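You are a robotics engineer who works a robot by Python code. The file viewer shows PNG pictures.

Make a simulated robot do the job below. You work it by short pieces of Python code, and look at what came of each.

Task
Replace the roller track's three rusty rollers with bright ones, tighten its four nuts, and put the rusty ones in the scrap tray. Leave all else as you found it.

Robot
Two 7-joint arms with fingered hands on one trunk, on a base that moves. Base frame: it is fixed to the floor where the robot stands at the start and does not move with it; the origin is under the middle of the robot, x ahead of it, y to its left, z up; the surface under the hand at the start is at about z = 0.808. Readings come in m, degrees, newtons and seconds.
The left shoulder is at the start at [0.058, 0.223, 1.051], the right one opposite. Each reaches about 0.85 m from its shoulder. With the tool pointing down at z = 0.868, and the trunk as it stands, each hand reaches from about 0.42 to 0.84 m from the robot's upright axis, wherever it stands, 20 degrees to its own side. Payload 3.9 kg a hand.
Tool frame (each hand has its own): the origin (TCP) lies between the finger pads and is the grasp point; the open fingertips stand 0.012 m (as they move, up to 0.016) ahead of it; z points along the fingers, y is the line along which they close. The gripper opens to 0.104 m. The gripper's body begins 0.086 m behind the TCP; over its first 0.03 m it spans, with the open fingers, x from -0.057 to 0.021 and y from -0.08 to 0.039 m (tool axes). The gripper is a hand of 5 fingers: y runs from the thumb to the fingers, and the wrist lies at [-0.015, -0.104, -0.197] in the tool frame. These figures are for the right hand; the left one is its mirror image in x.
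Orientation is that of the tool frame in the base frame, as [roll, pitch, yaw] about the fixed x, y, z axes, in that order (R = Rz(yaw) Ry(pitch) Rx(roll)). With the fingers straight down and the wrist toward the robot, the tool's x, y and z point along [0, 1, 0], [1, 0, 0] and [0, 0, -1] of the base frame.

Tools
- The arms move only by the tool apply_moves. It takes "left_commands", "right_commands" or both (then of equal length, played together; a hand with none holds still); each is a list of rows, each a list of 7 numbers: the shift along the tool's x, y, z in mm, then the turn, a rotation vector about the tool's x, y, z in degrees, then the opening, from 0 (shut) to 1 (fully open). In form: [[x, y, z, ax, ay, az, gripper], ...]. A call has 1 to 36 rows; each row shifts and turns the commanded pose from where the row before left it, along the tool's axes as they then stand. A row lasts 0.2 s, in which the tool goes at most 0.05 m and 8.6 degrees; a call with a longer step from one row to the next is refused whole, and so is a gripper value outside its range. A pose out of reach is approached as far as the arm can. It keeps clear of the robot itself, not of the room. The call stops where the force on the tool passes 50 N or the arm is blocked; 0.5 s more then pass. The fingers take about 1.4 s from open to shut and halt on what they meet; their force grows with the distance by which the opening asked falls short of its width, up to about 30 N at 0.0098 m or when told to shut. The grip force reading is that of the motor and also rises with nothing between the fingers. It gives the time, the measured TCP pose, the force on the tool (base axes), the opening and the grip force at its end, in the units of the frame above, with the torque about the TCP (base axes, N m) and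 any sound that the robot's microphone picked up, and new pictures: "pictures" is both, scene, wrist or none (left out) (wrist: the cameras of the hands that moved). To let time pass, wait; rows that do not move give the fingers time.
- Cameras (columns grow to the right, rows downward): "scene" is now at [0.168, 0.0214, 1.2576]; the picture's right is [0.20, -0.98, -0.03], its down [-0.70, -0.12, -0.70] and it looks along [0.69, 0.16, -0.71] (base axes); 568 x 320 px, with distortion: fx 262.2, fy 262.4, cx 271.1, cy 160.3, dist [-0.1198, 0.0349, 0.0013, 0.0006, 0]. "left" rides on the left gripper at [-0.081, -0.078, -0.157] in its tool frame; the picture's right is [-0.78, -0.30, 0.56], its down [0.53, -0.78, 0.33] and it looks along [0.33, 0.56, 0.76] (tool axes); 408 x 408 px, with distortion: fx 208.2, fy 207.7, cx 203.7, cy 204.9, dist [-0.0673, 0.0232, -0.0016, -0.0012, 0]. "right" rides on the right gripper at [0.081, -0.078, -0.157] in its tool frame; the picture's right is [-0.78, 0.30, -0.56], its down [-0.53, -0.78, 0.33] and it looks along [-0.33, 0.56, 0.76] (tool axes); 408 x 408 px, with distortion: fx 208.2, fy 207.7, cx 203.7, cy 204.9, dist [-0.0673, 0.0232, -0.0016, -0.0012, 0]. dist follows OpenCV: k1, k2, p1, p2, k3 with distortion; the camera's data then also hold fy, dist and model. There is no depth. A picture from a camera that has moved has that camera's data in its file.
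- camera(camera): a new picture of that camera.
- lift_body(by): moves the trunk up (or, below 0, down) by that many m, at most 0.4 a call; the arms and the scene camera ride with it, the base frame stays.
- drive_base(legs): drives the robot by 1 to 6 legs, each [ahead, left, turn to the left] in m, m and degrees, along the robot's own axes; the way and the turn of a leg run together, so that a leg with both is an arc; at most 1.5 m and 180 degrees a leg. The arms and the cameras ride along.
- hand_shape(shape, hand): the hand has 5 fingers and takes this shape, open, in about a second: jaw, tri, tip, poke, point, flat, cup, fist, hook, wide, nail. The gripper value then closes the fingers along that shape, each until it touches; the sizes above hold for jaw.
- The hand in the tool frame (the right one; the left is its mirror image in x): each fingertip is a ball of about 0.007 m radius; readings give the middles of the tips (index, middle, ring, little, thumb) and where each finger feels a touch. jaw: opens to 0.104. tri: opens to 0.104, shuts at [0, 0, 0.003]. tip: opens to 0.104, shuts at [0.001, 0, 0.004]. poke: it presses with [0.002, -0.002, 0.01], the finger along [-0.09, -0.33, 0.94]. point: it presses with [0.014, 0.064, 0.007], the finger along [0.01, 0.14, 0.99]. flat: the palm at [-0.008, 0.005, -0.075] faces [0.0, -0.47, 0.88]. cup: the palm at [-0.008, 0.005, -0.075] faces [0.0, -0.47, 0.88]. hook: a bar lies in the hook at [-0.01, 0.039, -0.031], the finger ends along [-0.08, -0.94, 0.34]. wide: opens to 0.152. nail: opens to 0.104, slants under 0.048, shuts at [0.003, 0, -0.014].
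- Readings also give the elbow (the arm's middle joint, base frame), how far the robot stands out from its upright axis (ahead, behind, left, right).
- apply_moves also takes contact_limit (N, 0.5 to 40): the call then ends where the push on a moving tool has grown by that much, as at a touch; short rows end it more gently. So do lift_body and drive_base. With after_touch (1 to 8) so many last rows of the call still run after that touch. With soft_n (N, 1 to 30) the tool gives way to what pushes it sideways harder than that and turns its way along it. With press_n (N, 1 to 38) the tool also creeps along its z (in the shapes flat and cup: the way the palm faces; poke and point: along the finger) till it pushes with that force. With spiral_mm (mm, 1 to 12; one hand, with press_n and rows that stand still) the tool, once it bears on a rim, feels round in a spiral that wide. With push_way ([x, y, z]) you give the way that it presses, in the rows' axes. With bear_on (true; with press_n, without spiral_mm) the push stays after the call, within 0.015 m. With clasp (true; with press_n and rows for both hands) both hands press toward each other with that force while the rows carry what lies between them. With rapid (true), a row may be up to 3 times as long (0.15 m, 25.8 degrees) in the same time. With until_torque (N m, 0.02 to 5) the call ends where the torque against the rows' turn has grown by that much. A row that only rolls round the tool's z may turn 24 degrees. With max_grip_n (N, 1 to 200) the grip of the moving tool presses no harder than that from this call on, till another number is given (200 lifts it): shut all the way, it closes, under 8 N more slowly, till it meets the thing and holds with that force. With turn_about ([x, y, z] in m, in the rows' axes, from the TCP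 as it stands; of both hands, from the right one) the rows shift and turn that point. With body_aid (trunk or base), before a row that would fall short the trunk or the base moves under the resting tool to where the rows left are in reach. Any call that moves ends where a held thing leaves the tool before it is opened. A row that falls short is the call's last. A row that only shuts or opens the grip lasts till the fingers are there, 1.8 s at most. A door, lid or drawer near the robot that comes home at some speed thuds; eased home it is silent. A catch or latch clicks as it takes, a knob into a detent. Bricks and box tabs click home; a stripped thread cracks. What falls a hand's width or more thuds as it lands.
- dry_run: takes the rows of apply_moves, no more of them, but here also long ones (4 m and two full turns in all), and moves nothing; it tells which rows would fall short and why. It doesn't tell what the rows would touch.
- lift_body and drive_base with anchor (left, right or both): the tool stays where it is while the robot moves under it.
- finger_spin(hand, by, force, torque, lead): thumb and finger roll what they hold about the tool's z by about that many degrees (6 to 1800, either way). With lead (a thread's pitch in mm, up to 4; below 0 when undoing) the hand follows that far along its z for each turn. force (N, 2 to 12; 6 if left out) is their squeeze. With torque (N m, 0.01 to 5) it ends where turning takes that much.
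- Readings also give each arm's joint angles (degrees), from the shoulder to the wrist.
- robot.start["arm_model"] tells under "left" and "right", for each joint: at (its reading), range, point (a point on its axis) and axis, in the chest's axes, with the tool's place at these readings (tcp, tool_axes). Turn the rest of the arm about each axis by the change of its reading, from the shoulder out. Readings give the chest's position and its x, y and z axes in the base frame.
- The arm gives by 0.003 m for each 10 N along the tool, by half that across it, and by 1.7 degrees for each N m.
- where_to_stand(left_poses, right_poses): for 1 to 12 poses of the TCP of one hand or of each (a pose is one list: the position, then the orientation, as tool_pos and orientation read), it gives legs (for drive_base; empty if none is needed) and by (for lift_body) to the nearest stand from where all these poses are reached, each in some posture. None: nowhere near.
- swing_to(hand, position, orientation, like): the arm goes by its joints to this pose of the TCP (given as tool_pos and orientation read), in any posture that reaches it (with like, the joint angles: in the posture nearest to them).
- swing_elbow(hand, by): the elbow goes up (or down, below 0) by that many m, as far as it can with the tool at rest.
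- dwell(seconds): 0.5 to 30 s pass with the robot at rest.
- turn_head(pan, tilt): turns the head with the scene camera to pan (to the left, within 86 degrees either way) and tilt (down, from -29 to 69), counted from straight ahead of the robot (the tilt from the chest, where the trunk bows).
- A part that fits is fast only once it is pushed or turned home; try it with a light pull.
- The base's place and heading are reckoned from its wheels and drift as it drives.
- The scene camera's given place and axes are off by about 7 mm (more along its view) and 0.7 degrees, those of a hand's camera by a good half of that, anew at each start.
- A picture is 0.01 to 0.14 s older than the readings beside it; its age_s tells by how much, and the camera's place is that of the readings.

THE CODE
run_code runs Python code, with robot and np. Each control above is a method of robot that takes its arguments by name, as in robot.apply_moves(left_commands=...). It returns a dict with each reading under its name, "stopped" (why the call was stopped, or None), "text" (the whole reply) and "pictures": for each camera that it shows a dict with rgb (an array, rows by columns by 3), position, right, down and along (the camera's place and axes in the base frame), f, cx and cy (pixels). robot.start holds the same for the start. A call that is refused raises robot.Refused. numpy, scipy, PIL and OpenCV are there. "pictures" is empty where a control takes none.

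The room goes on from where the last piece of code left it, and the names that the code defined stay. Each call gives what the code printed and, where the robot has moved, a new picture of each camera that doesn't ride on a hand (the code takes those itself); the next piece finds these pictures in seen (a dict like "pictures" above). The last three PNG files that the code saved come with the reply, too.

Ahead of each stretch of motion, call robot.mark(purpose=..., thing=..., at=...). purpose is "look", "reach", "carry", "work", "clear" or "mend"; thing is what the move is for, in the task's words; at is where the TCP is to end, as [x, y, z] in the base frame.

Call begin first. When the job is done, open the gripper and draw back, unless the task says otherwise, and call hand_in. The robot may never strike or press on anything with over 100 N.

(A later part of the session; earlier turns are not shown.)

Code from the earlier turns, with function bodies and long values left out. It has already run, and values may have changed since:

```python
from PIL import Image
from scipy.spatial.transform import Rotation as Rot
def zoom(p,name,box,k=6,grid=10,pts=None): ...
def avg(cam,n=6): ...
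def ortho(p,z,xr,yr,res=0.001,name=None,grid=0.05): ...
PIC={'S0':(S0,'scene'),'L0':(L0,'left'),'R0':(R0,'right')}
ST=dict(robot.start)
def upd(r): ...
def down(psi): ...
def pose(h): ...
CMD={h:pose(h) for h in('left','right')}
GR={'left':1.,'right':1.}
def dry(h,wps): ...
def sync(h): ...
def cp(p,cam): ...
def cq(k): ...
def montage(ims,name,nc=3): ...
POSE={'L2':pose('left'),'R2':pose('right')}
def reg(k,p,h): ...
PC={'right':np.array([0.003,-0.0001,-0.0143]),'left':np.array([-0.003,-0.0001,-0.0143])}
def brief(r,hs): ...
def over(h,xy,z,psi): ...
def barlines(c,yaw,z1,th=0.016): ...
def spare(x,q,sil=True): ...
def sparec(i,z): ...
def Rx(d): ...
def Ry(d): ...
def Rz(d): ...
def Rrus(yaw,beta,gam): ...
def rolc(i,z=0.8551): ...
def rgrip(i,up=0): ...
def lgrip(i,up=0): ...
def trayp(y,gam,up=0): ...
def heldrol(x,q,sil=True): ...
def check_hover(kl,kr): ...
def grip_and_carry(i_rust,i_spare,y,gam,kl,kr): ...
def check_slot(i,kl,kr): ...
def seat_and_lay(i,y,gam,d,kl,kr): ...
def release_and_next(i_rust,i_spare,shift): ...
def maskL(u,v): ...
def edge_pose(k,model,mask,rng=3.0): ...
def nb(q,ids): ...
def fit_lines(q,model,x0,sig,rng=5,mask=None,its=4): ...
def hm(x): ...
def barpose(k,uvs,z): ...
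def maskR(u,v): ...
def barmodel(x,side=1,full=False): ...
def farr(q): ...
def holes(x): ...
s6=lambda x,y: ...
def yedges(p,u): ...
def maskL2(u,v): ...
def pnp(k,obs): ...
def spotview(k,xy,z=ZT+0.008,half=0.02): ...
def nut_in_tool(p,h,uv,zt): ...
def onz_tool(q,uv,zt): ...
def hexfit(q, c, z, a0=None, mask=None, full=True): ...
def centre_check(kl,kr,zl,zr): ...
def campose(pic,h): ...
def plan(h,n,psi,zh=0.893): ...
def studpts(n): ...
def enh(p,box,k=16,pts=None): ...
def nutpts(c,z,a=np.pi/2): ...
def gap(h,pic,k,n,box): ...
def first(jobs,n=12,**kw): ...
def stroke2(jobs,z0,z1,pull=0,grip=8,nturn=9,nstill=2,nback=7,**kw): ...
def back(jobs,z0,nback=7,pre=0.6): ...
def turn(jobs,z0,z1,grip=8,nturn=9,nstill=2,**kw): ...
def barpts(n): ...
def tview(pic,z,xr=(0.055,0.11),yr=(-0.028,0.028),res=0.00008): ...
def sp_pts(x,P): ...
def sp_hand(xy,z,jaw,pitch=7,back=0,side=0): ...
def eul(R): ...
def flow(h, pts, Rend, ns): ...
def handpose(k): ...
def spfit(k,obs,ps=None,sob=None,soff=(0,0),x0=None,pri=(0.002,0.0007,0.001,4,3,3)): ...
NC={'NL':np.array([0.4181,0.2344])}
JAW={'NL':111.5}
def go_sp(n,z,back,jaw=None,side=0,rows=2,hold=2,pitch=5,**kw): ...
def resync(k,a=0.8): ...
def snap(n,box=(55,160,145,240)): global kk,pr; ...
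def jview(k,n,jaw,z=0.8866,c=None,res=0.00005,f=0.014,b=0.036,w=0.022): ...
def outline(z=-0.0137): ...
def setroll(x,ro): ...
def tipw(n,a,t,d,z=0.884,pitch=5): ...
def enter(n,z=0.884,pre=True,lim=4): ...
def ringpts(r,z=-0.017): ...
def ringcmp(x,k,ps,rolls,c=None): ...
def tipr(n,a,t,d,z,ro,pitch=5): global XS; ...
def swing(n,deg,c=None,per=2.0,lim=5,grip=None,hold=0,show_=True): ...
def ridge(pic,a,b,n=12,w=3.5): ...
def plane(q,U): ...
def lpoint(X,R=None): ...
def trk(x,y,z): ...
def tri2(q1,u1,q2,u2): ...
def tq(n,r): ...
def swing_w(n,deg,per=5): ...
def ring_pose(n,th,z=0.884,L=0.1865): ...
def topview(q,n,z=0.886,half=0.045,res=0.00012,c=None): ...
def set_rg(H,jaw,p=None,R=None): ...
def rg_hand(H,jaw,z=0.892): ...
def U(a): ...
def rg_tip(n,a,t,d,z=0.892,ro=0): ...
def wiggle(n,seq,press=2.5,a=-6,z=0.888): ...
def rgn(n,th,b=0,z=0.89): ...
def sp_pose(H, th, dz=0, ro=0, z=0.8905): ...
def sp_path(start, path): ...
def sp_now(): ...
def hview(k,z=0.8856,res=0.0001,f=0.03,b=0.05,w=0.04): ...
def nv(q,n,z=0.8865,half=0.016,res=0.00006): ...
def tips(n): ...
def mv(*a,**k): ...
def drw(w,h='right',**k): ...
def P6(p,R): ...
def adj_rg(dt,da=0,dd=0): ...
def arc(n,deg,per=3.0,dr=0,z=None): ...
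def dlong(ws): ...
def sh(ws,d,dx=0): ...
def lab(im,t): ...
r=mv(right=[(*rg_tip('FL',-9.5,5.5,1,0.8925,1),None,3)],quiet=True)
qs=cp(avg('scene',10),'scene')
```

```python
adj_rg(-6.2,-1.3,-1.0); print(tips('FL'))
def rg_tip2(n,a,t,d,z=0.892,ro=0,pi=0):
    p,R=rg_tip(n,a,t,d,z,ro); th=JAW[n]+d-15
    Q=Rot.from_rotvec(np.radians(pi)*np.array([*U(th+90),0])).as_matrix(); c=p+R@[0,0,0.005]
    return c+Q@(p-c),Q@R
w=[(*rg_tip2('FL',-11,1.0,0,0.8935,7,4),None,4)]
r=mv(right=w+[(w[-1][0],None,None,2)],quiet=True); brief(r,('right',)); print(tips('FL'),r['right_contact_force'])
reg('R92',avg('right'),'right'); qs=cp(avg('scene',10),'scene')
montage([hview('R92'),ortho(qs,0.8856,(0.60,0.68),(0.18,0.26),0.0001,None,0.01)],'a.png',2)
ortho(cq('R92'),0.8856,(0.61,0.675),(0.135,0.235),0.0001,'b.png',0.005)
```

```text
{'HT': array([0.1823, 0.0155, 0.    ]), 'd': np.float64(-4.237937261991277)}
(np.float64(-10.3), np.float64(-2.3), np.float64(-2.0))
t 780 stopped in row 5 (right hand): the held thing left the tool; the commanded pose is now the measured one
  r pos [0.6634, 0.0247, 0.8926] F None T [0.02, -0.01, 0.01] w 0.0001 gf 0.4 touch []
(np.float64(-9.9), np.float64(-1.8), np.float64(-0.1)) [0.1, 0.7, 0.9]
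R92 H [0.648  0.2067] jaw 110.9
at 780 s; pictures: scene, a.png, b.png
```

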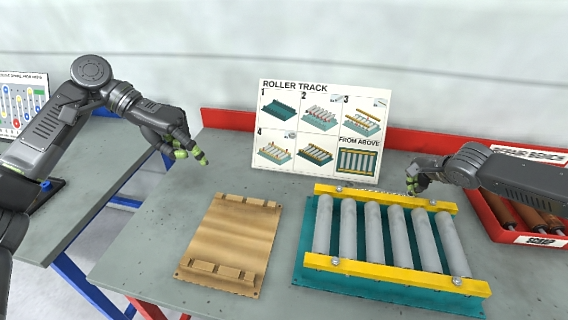

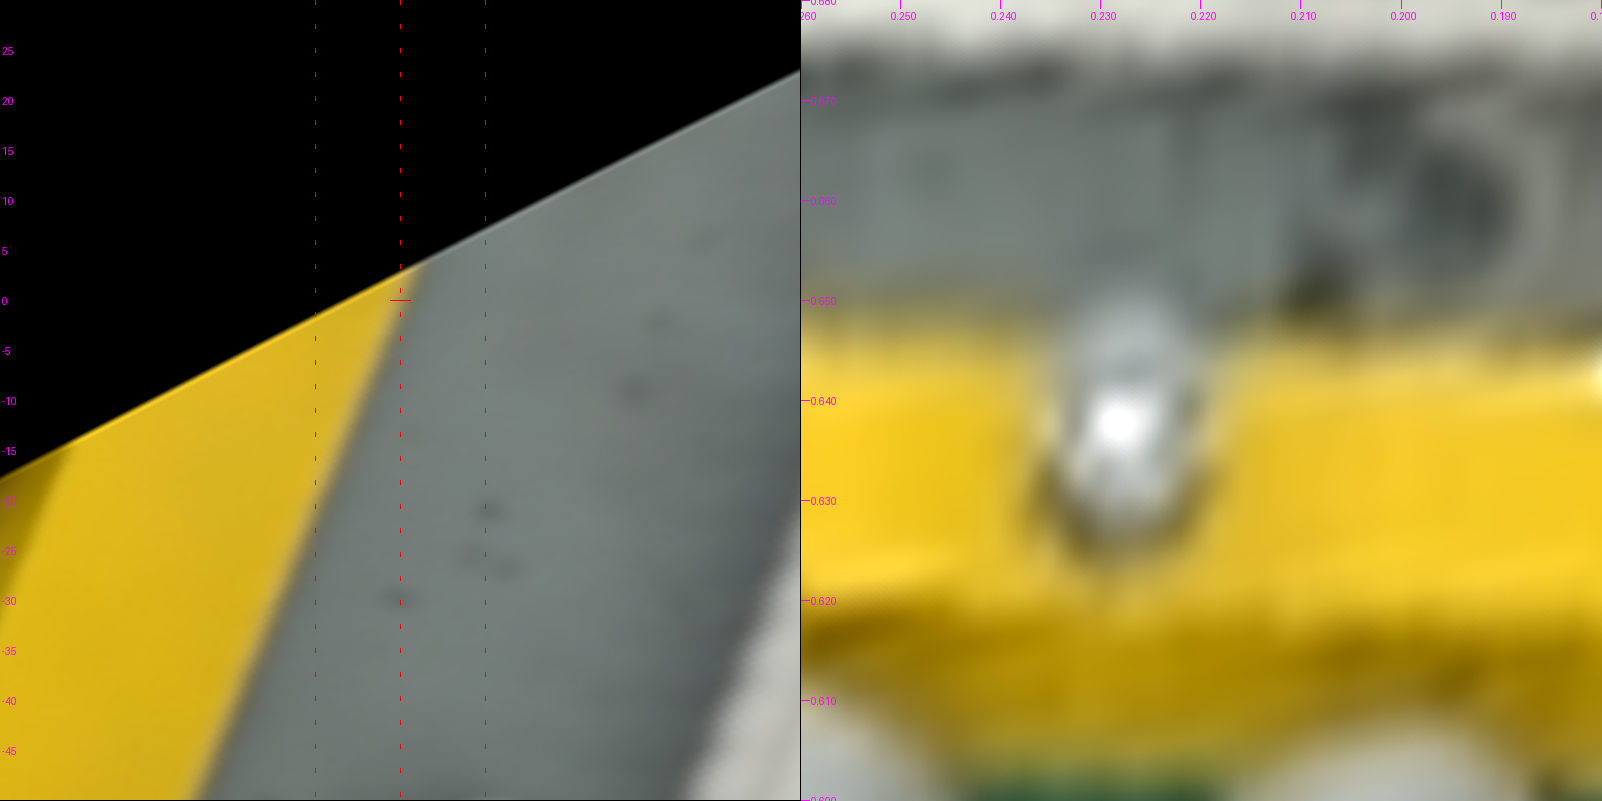

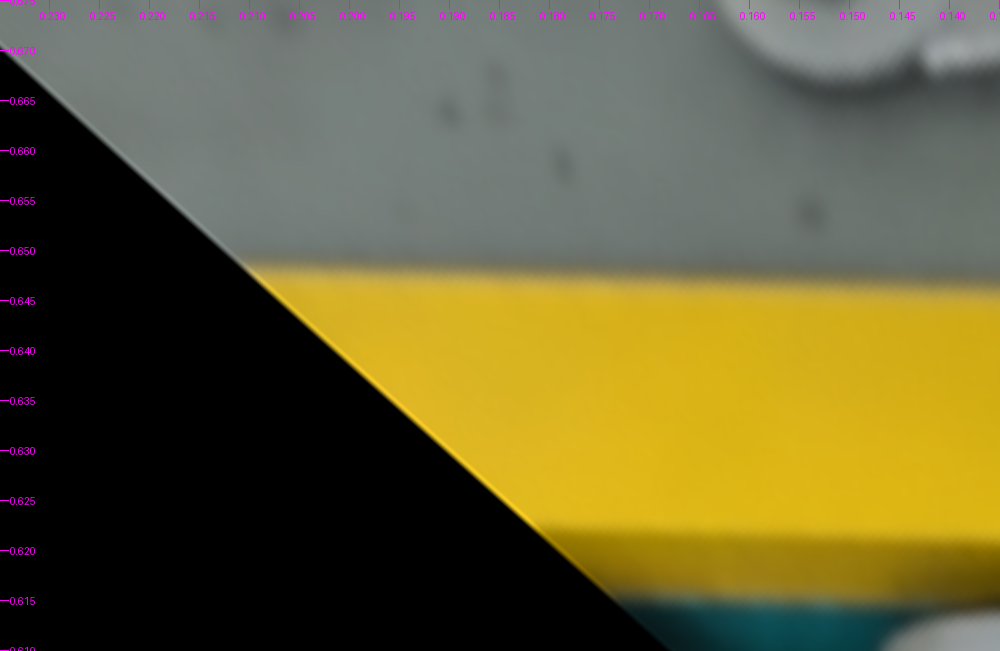

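```python
print([l for l in r['text'].split('\n') if 'sound' in l or 'heard' in l or 'thud' in l])
PIC['S16']=(avg('scene',12),'scene'); reg('L64',avg('left'),'left')
montage([Image.fromarray(PIC['R92'][0]['rgb']).resize((900,900),Image.BICUBIC),Image.fromarray(PIC['L64'][0]['rgb']).resize((900,900),Image.BICUBIC)],'h.png',2)
ortho(cq('R92'),0.805,(0.62,0.82),(-0.05,0.3),0.00025,'a.png',0.02)
ortho(cq('S16'),0.805,(0.62,0.86),(-0.05,0.55),0.0004,'b.png',0.02)
```

```text
[]
at 780 s; pictures: h.png, a.png, b.png
```

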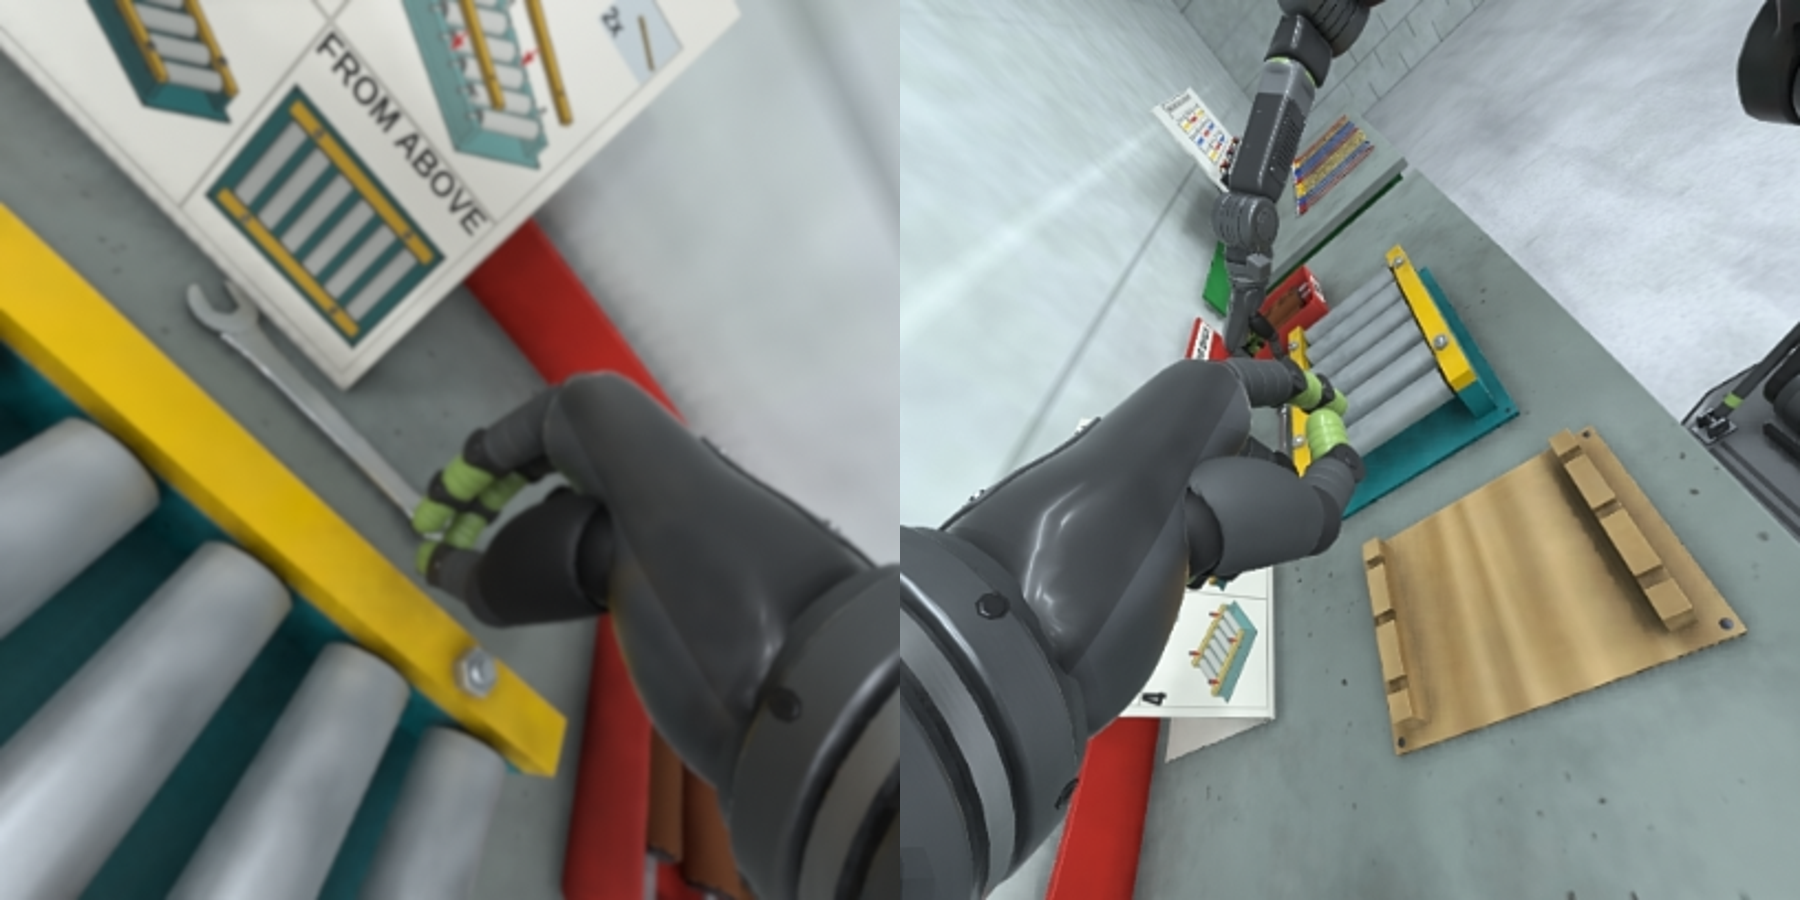

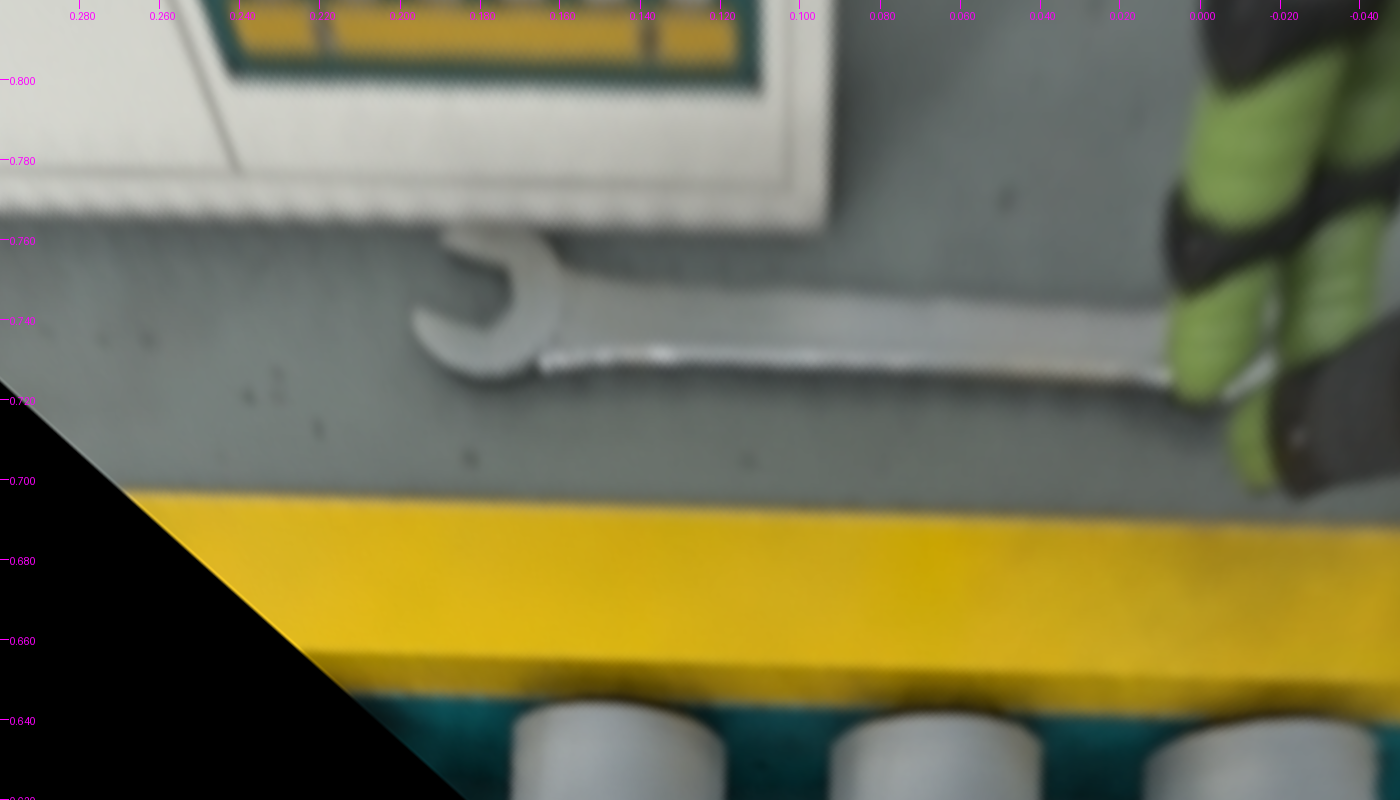

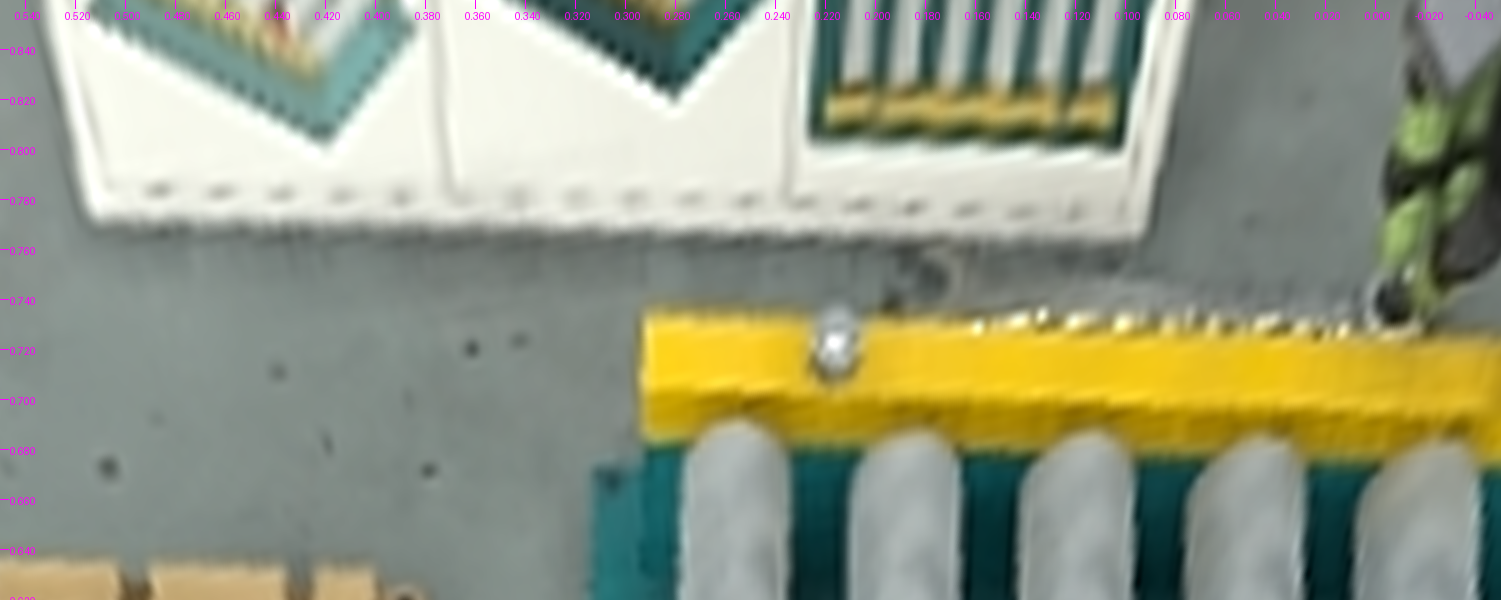

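```python
sync('right'); q=cq('R92'); qs=cq('S16')
# sheet corners seen from two stands
zoom(PIC['S16'][0],'a.png',(245,70,405,200),k=8)
zoom(PIC['S10'][0],'b.png',(170,65,330,195),k=8)
for d in (0,0.1,0.15,0.2,0.25):
    ths=list(range(66,-60,-10)); print('d',d,'rows 2..:',ths)
    dlong(sh([sp_pose((0.62,0.2),66)]+[sp_pose(NC['FL'],t) for t in ths],d))
for y in (0.0,0.045,0.096): print(dry('right',[((0.735,y,0.86),down(-4),None),((0.735,y,0.793),down(-4),None)]).split('\n')[0][:300])
```

```text
d 0 rows 2..: [66, 56, 46, 36, 26, 16, 6, -4, -14, -24, -34, -44, -54]
right hand would fall short: row 12, 13, 14 (row 12: joint 2, 6 at its end (1 is at the shoulder); short by 0.005 m and 1.0 degrees; no clear posture reaches the last pose from here; it does with the base 0.071 m ahead and 0.071 to the left and the trunk moved by -0.15; with body_aid the robot looks for a place from which the rows are in reach)
d 0.1 rows 2..: [66, 56, 46, 36, 26, 16, 6, -4, -14, -24, -34, -44, -54]
right hand would fall short: row 14 (row 14: joint 2, 6 at its end (1 is at the shoulder); short by 0.016 m and 5.0 degrees; no clear posture reaches the last pose from here; it does with the base 0.1 m ahead and 0.0 to the left; it does with the tool turned by [19.0, -23.0, 0.0] degrees about the base axes; with body_aid the robot looks for a place from which the rows are in reach)
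d 0.15 rows 2..: [66, 56, 46, 36, 26, 16, 6, -4, -14, -24, -34, -44, -54]
every row is in reach
d 0.2 rows 2..: [66, 56, 46, 36, 26, 16, 6, -4, -14, -24, -34, -44, -54]
every row is in reach
d 0.25 rows 2..: [66, 56, 46, 36, 26, 16, 6, -4, -14, -24, -34, -44, -54]
every row is in reach
every row is in reach
every row is in reach
every row is in reach
at 780 s; pictures: scene, a.png, b.png
```

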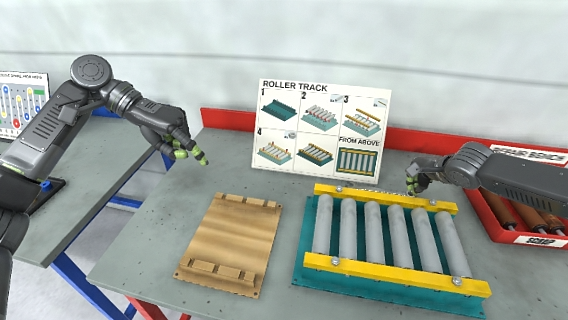

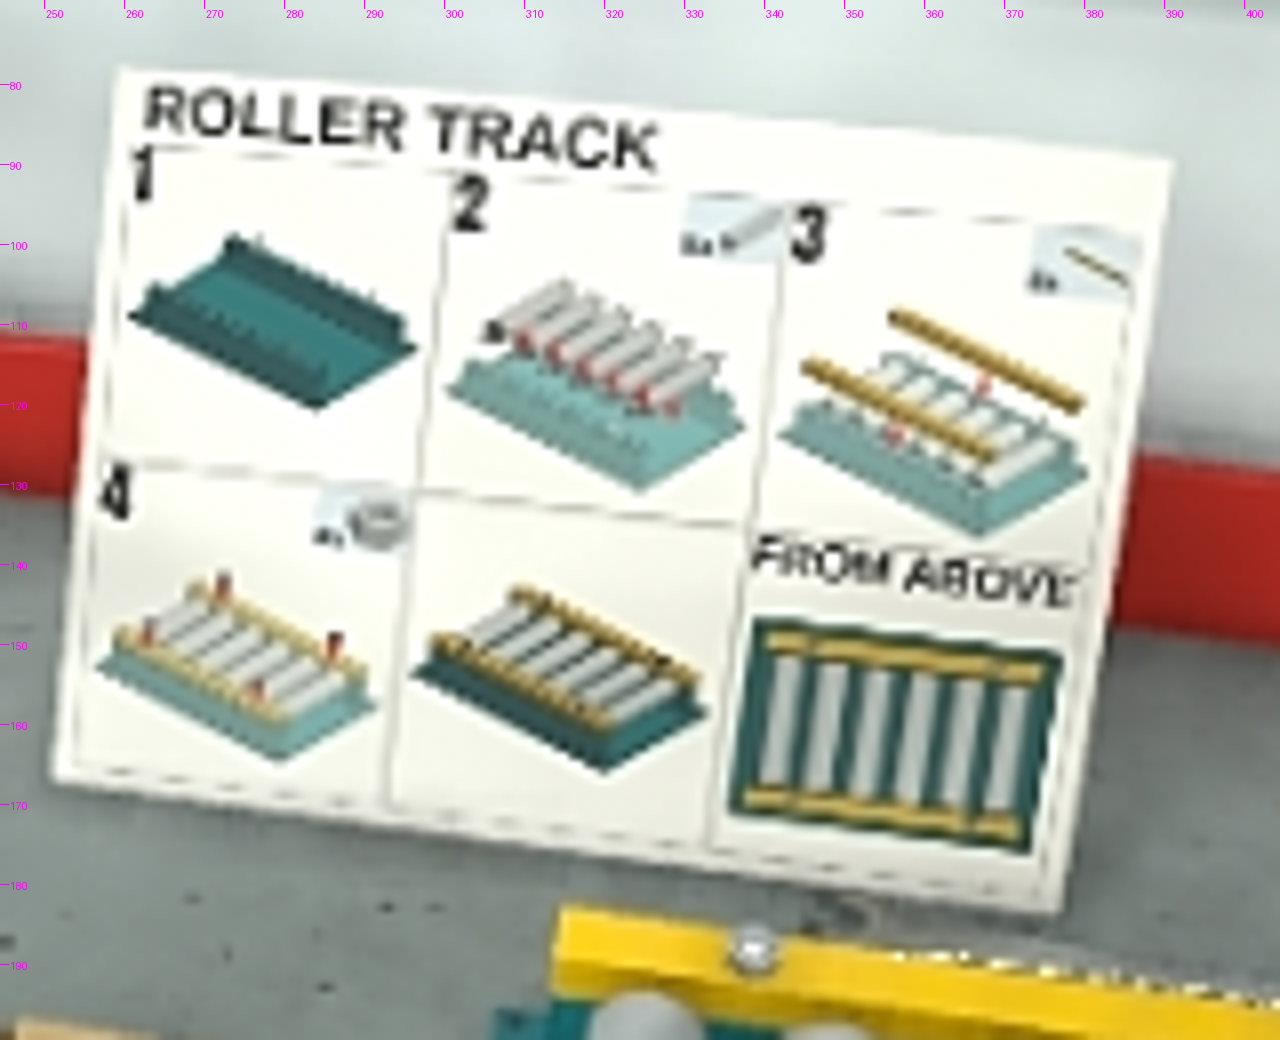

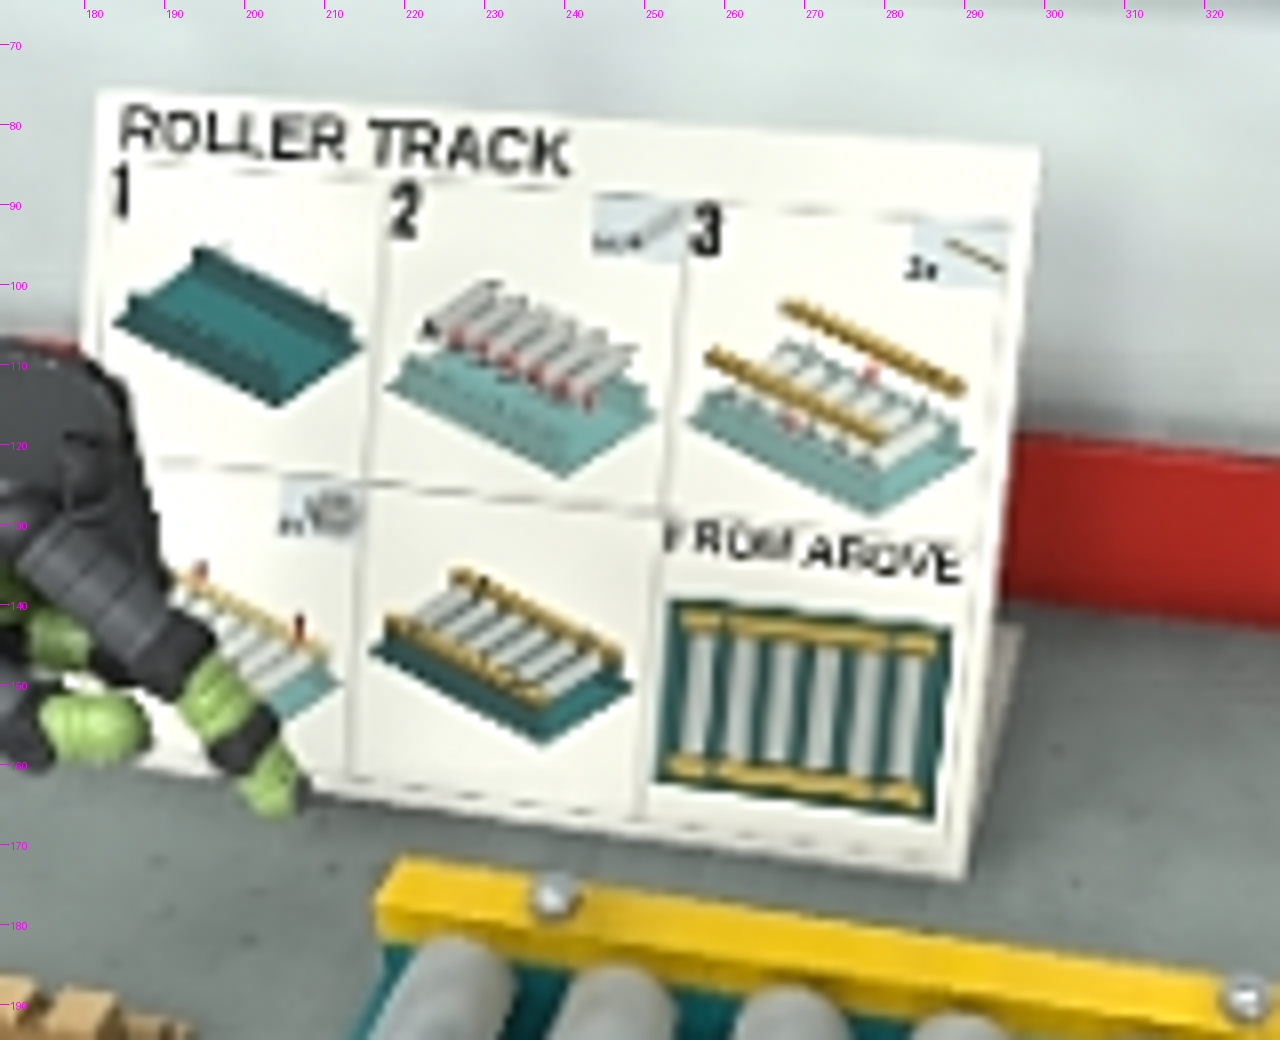

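```python
print(tri2(cq('S16'),(391,89.3),cq('S10'),(299.3,82.8)),tri2(cq('S16'),(377,183.3),cq('S10'),(290,174)),tri2(cq('S16'),(259.3,77.7),cq('S10'),(181.5,75.8)))
print(PC, [k for k in PIC if k[0]=='R'][-60:])
for k in ['R%d'%i for i in range(44,56)]: print(k,POSE[k][0],np.round(eul(POSE[k][1]),1))
montage([lab(Image.fromarray(PIC[k][0]['rgb']),k) for k in ['R%d'%i for i in range(44,56)]],'a.png',4)
```

```text
(array([0.9031, 0.0939, 1.0712]), np.float64(0.0021714460438446107)) (array([0.7585, 0.0953, 0.8133]), np.float64(0.0003583299723882036)) (array([0.9097, 0.5066, 1.0725]), np.float64(1.4408449804583354e-05))
{'right': array([ 0.003 , -0.0001, -0.0143]), 'left': array([-0.003 , -0.0001, -0.0143])} ['R33', 'R34', 'R35', 'R36', 'R37', 'R38', 'R39', 'R40', 'R41', 'R42', 'R43', 'R44', 'R45', 'R46', 'R47', 'R48', 'R49', 'R50', 'R51', 'R52', 'R53', 'R54', 'R55', 'R56', 'R57', 'R58', 'R59', 'R60', 'R61', 'R62', 'R63', 'R64', 'R65', 'R66', 'R67', 'R68', 'R69', 'R70', 'R71', 'R72', 'R73', 'R74', 'R75', 'R76', 'R77', 'R78', 'R79', 'R80', 'R81', 'R82', 'R83', 'R84', 'R85', 'R86', 'R87', 'R88', 'R89', 'R90', 'R91', 'R92']
R44 [ 0.4167 -0.012   0.8939] [179.8  -0.4 177.7]
R45 [ 0.4165 -0.011   0.8865] [179.8  -0.4 177.7]
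R46 [ 0.4149 -0.0138  0.8828] [179.8  -0.4 177.7]
R47 [ 0.4201 -0.0161  0.8806] [178.5   0.3 122.1]
R48 [ 0.4118 -0.0188  0.877 ] [178.5   0.2 115. ]
R49 [ 0.4137 -0.0189  0.877 ] [178.9  -0.9  75.2]
R50 [ 0.428  -0.4011  0.8062] [-179.5   -1.2    0. ]
R51 [ 0.4301 -0.3983  0.7924] [-179.6   -1.3   -1. ]
R52 [ 0.4449 -0.4003  0.8308] [-179.6   -1.4   -1. ]
R53 [ 0.4475 -0.3999  0.8279] [-179.7    0.    -1. ]
R54 [0.4401 0.1247 0.8985] [-160.1   -6.7   92.6]
R55 [0.4357 0.1284 0.8816] [-161.5   -6.1   90.8]
at 780 s; pictures: a.png
```

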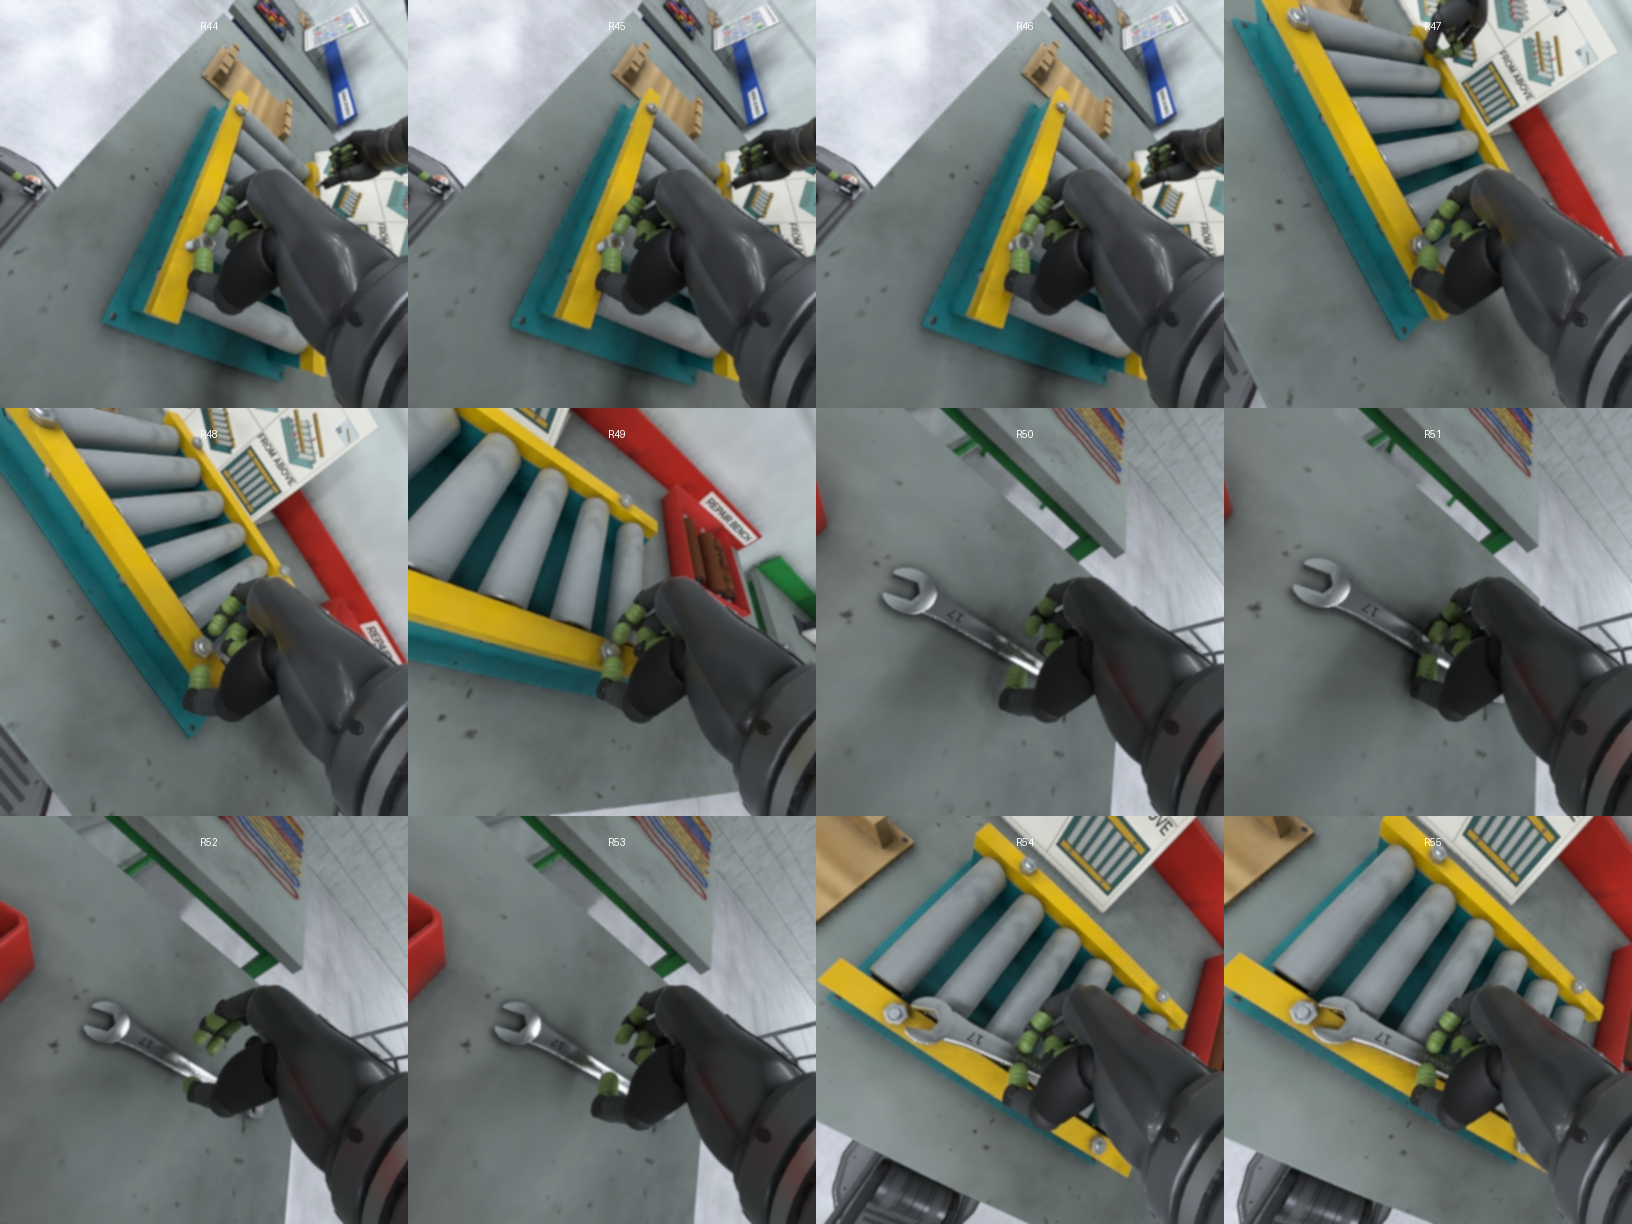

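```python
GR['right']=0.0
robot.mark(purpose='mend',thing='fallen spanner',at=[0.735,0.055,0.83])
r=mv(right=[((0.715,0.045,0.915),down(-4),None,4)],quiet=True)
r=upd(robot.hand_shape(shape='nail',hand='right')); GR['right']=1.0
p,R=over('right',(0.7355,0.058),0.822,-4)
r=mv(right=[((p[0],p[1],0.895),R,0.4,4),(p,R,0.29,5),(p,None,None,2)],quiet=True,max_grip_n=5); brief(r,('right',)); print(r['right_fingertips'])
reg('R93',avg('right'),'right')
im=ortho(cq('R93'),0.807,(0.68,0.79),(0.0,0.22),0.00015,None,0.01); im.save('a.png')
Image.fromarray(PIC['R93'][0]['rgb']).resize((900,900),Image.BICUBIC).save('h.png')
```

```text
t 786 
  r pos [0.7348, 0.0546, 0.8232] F [-0.03, 0.08, -0.02] T [0.01, 0.02, 0.01] w 0.0309 gf 0.2 touch []
[[0.0017, 0.023, -0.0136], [-0.0091, -0.0039, -0.0461], [-0.0251, -0.0069, -0.055], [-0.0373, -0.0084, -0.0615], [0.0019, -0.0232, -0.0147]]
at 786 s; pictures: scene, a.png, h.png
```

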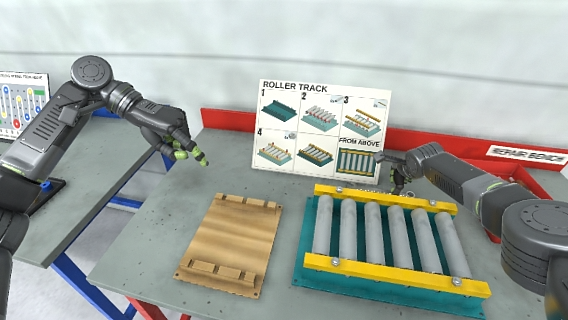

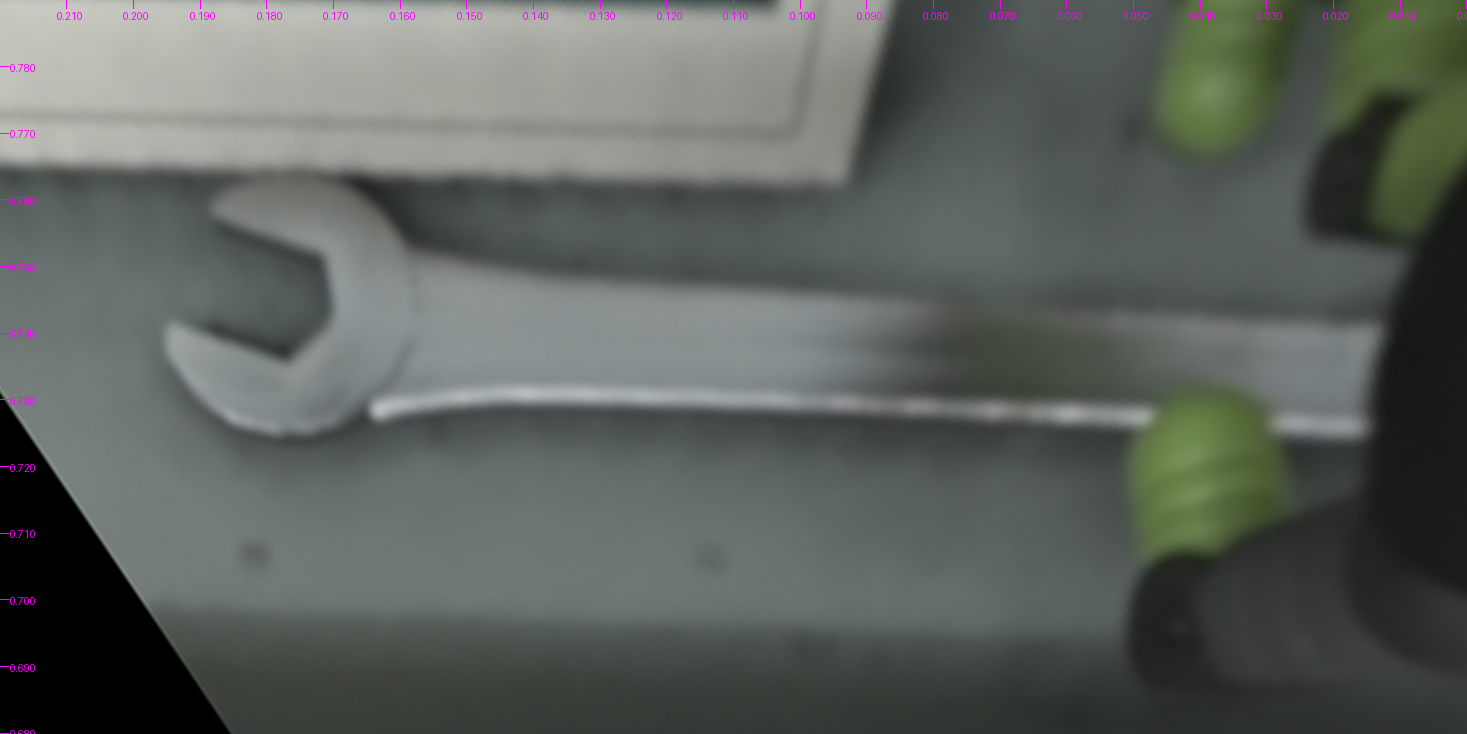

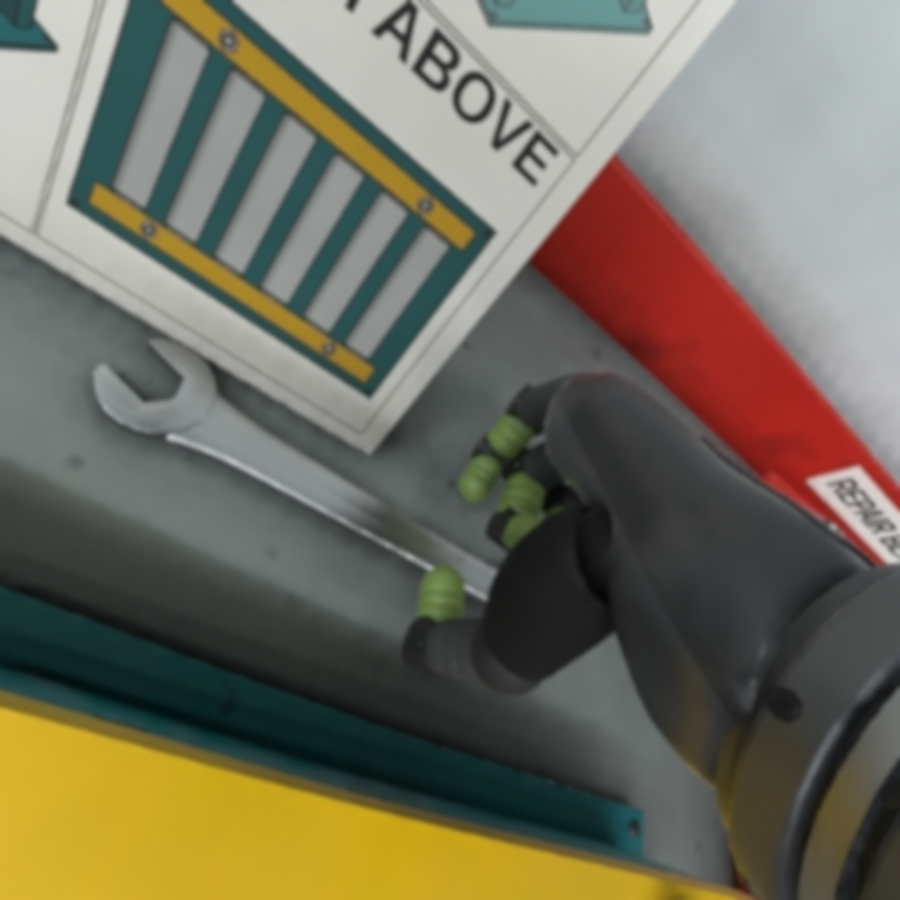

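```python
p,R=over('right',(0.7355,0.058),0.7915,-3.5)
r=mv(right=[((p[0],p[1],0.799),R,None,2)],quiet=True)
r=mv(right=[(p,R,None,3)],contact_limit=2,quiet=True); brief(r,('right',)); zt=pose('right')[0][2]
p1=np.array([p[0],p[1],max(zt,0.7925)+0.0005])
r=mv(right=[(p1,R,0.0,1)],max_grip_n=5,quiet=True); brief(r,('right',))
if r['right_grip_width']>0.008:
    p2=p1+np.array([*(-0.05*U(86.5)),0.0005])
    robot.mark(purpose='mend',thing='draw the spanner clear of the sheet',at=[float(v) for v in p2])
    r=mv(right=[(p2,None,None,5),(p2,None,None,1)],quiet=True); brief(r,('right',))
reg('R94',avg('right'),'right')
im=ortho(cq('R94'),0.807,(0.68,0.79),(-0.04,0.18),0.00015,None,0.01); im.save('a.png')
```

```text
t 788 
  r pos [0.7346, 0.0541, 0.7922] F None T [0.03, 0.0, 0.02] w 0.0312 gf 0.2 touch [[0.0057, 0.0195, -0.0065]]
t 788 
  r pos [0.7343, 0.0553, 0.7935] F None T [-0.01, -0.01, 0.01] w 0.0212 gf 0.0 touch []
t 790 
  r pos [0.7317, 0.0054, 0.796] F None T [0.01, -0.02, 0.01] w 0.0114 gf 4.6 touch [[0.0016, 0.0087, -0.0096], [0.0035, -0.0087, -0.0097]]
at 790 s; pictures: scene, a.png
```

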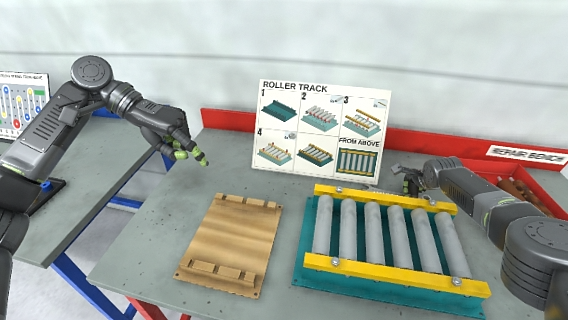

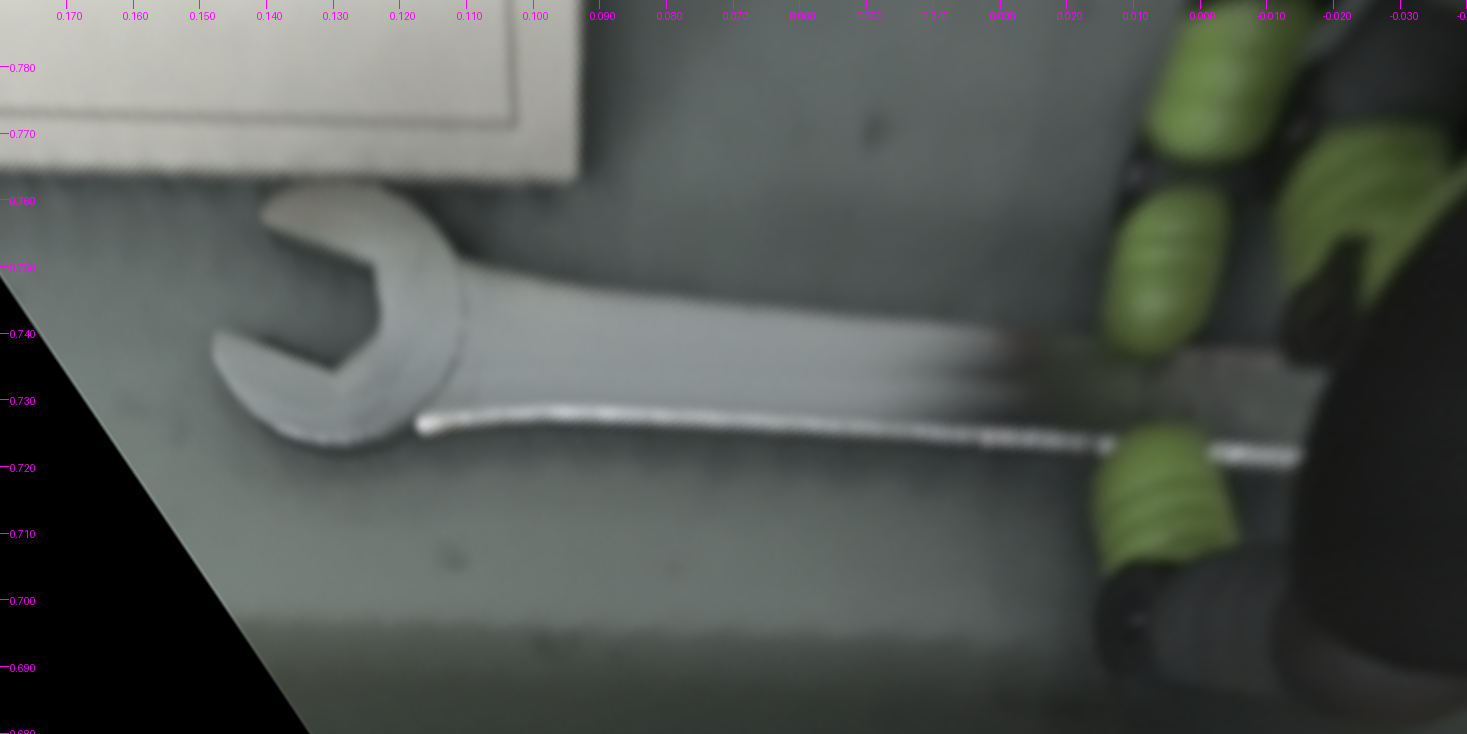

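```python
p,R=over('right',(0.7347,0.0497),0.7975,-4)
robot.mark(purpose='mend',thing='pick up the spanner at its balance point',at=[float(p[0]),float(p[1]),0.792])
p0=CMD['right'][0]
r=mv(right=[(p0,None,0.27,2),(p,R,None,4),((p[0],p[1],0.7925),R,None,2)],quiet=True)
r=mv(right=[(CMD['right'][0],None,None,6)],press_n=3,quiet=True); brief(r,('right',))
r=mv(right=[(CMD['right'][0],None,0.0,1),(CMD['right'][0],None,None,7)],press_n=3,max_grip_n=5,quiet=True); brief(r,('right',)); print(r['right_fingertips'])
reg('R95',avg('right'),'right')
im=ortho(cq('R95'),0.807,(0.68,0.79),(-0.04,0.18),0.00015,None,0.01); im.save('a.png')
```

```text
t 795 
  r pos [0.7338, 0.0464, 0.7938] F [-0.15, 0.58, 2.67] T [0.04, -0.05, 0.03] w 0.0282 gf 0.0 touch [[0.0058, 0.0174, -0.0064]]
t 797 
  r pos [0.733, 0.0456, 0.7922] F [-0.28, -0.35, 2.94] T [0.04, 0.01, 0.0] w 0.0135 gf 5.4 touch [[0.0041, 0.0087, -0.0123], [0.0027, -0.0099, -0.0136]]
[[0.0029, 0.0123, -0.0134], [-0.0096, -0.0026, -0.0568], [-0.0243, -0.0058, -0.064], [-0.0371, -0.0057, -0.0689], [0.0033, -0.0155, -0.0157]]
at 797 s; pictures: scene, a.png
```

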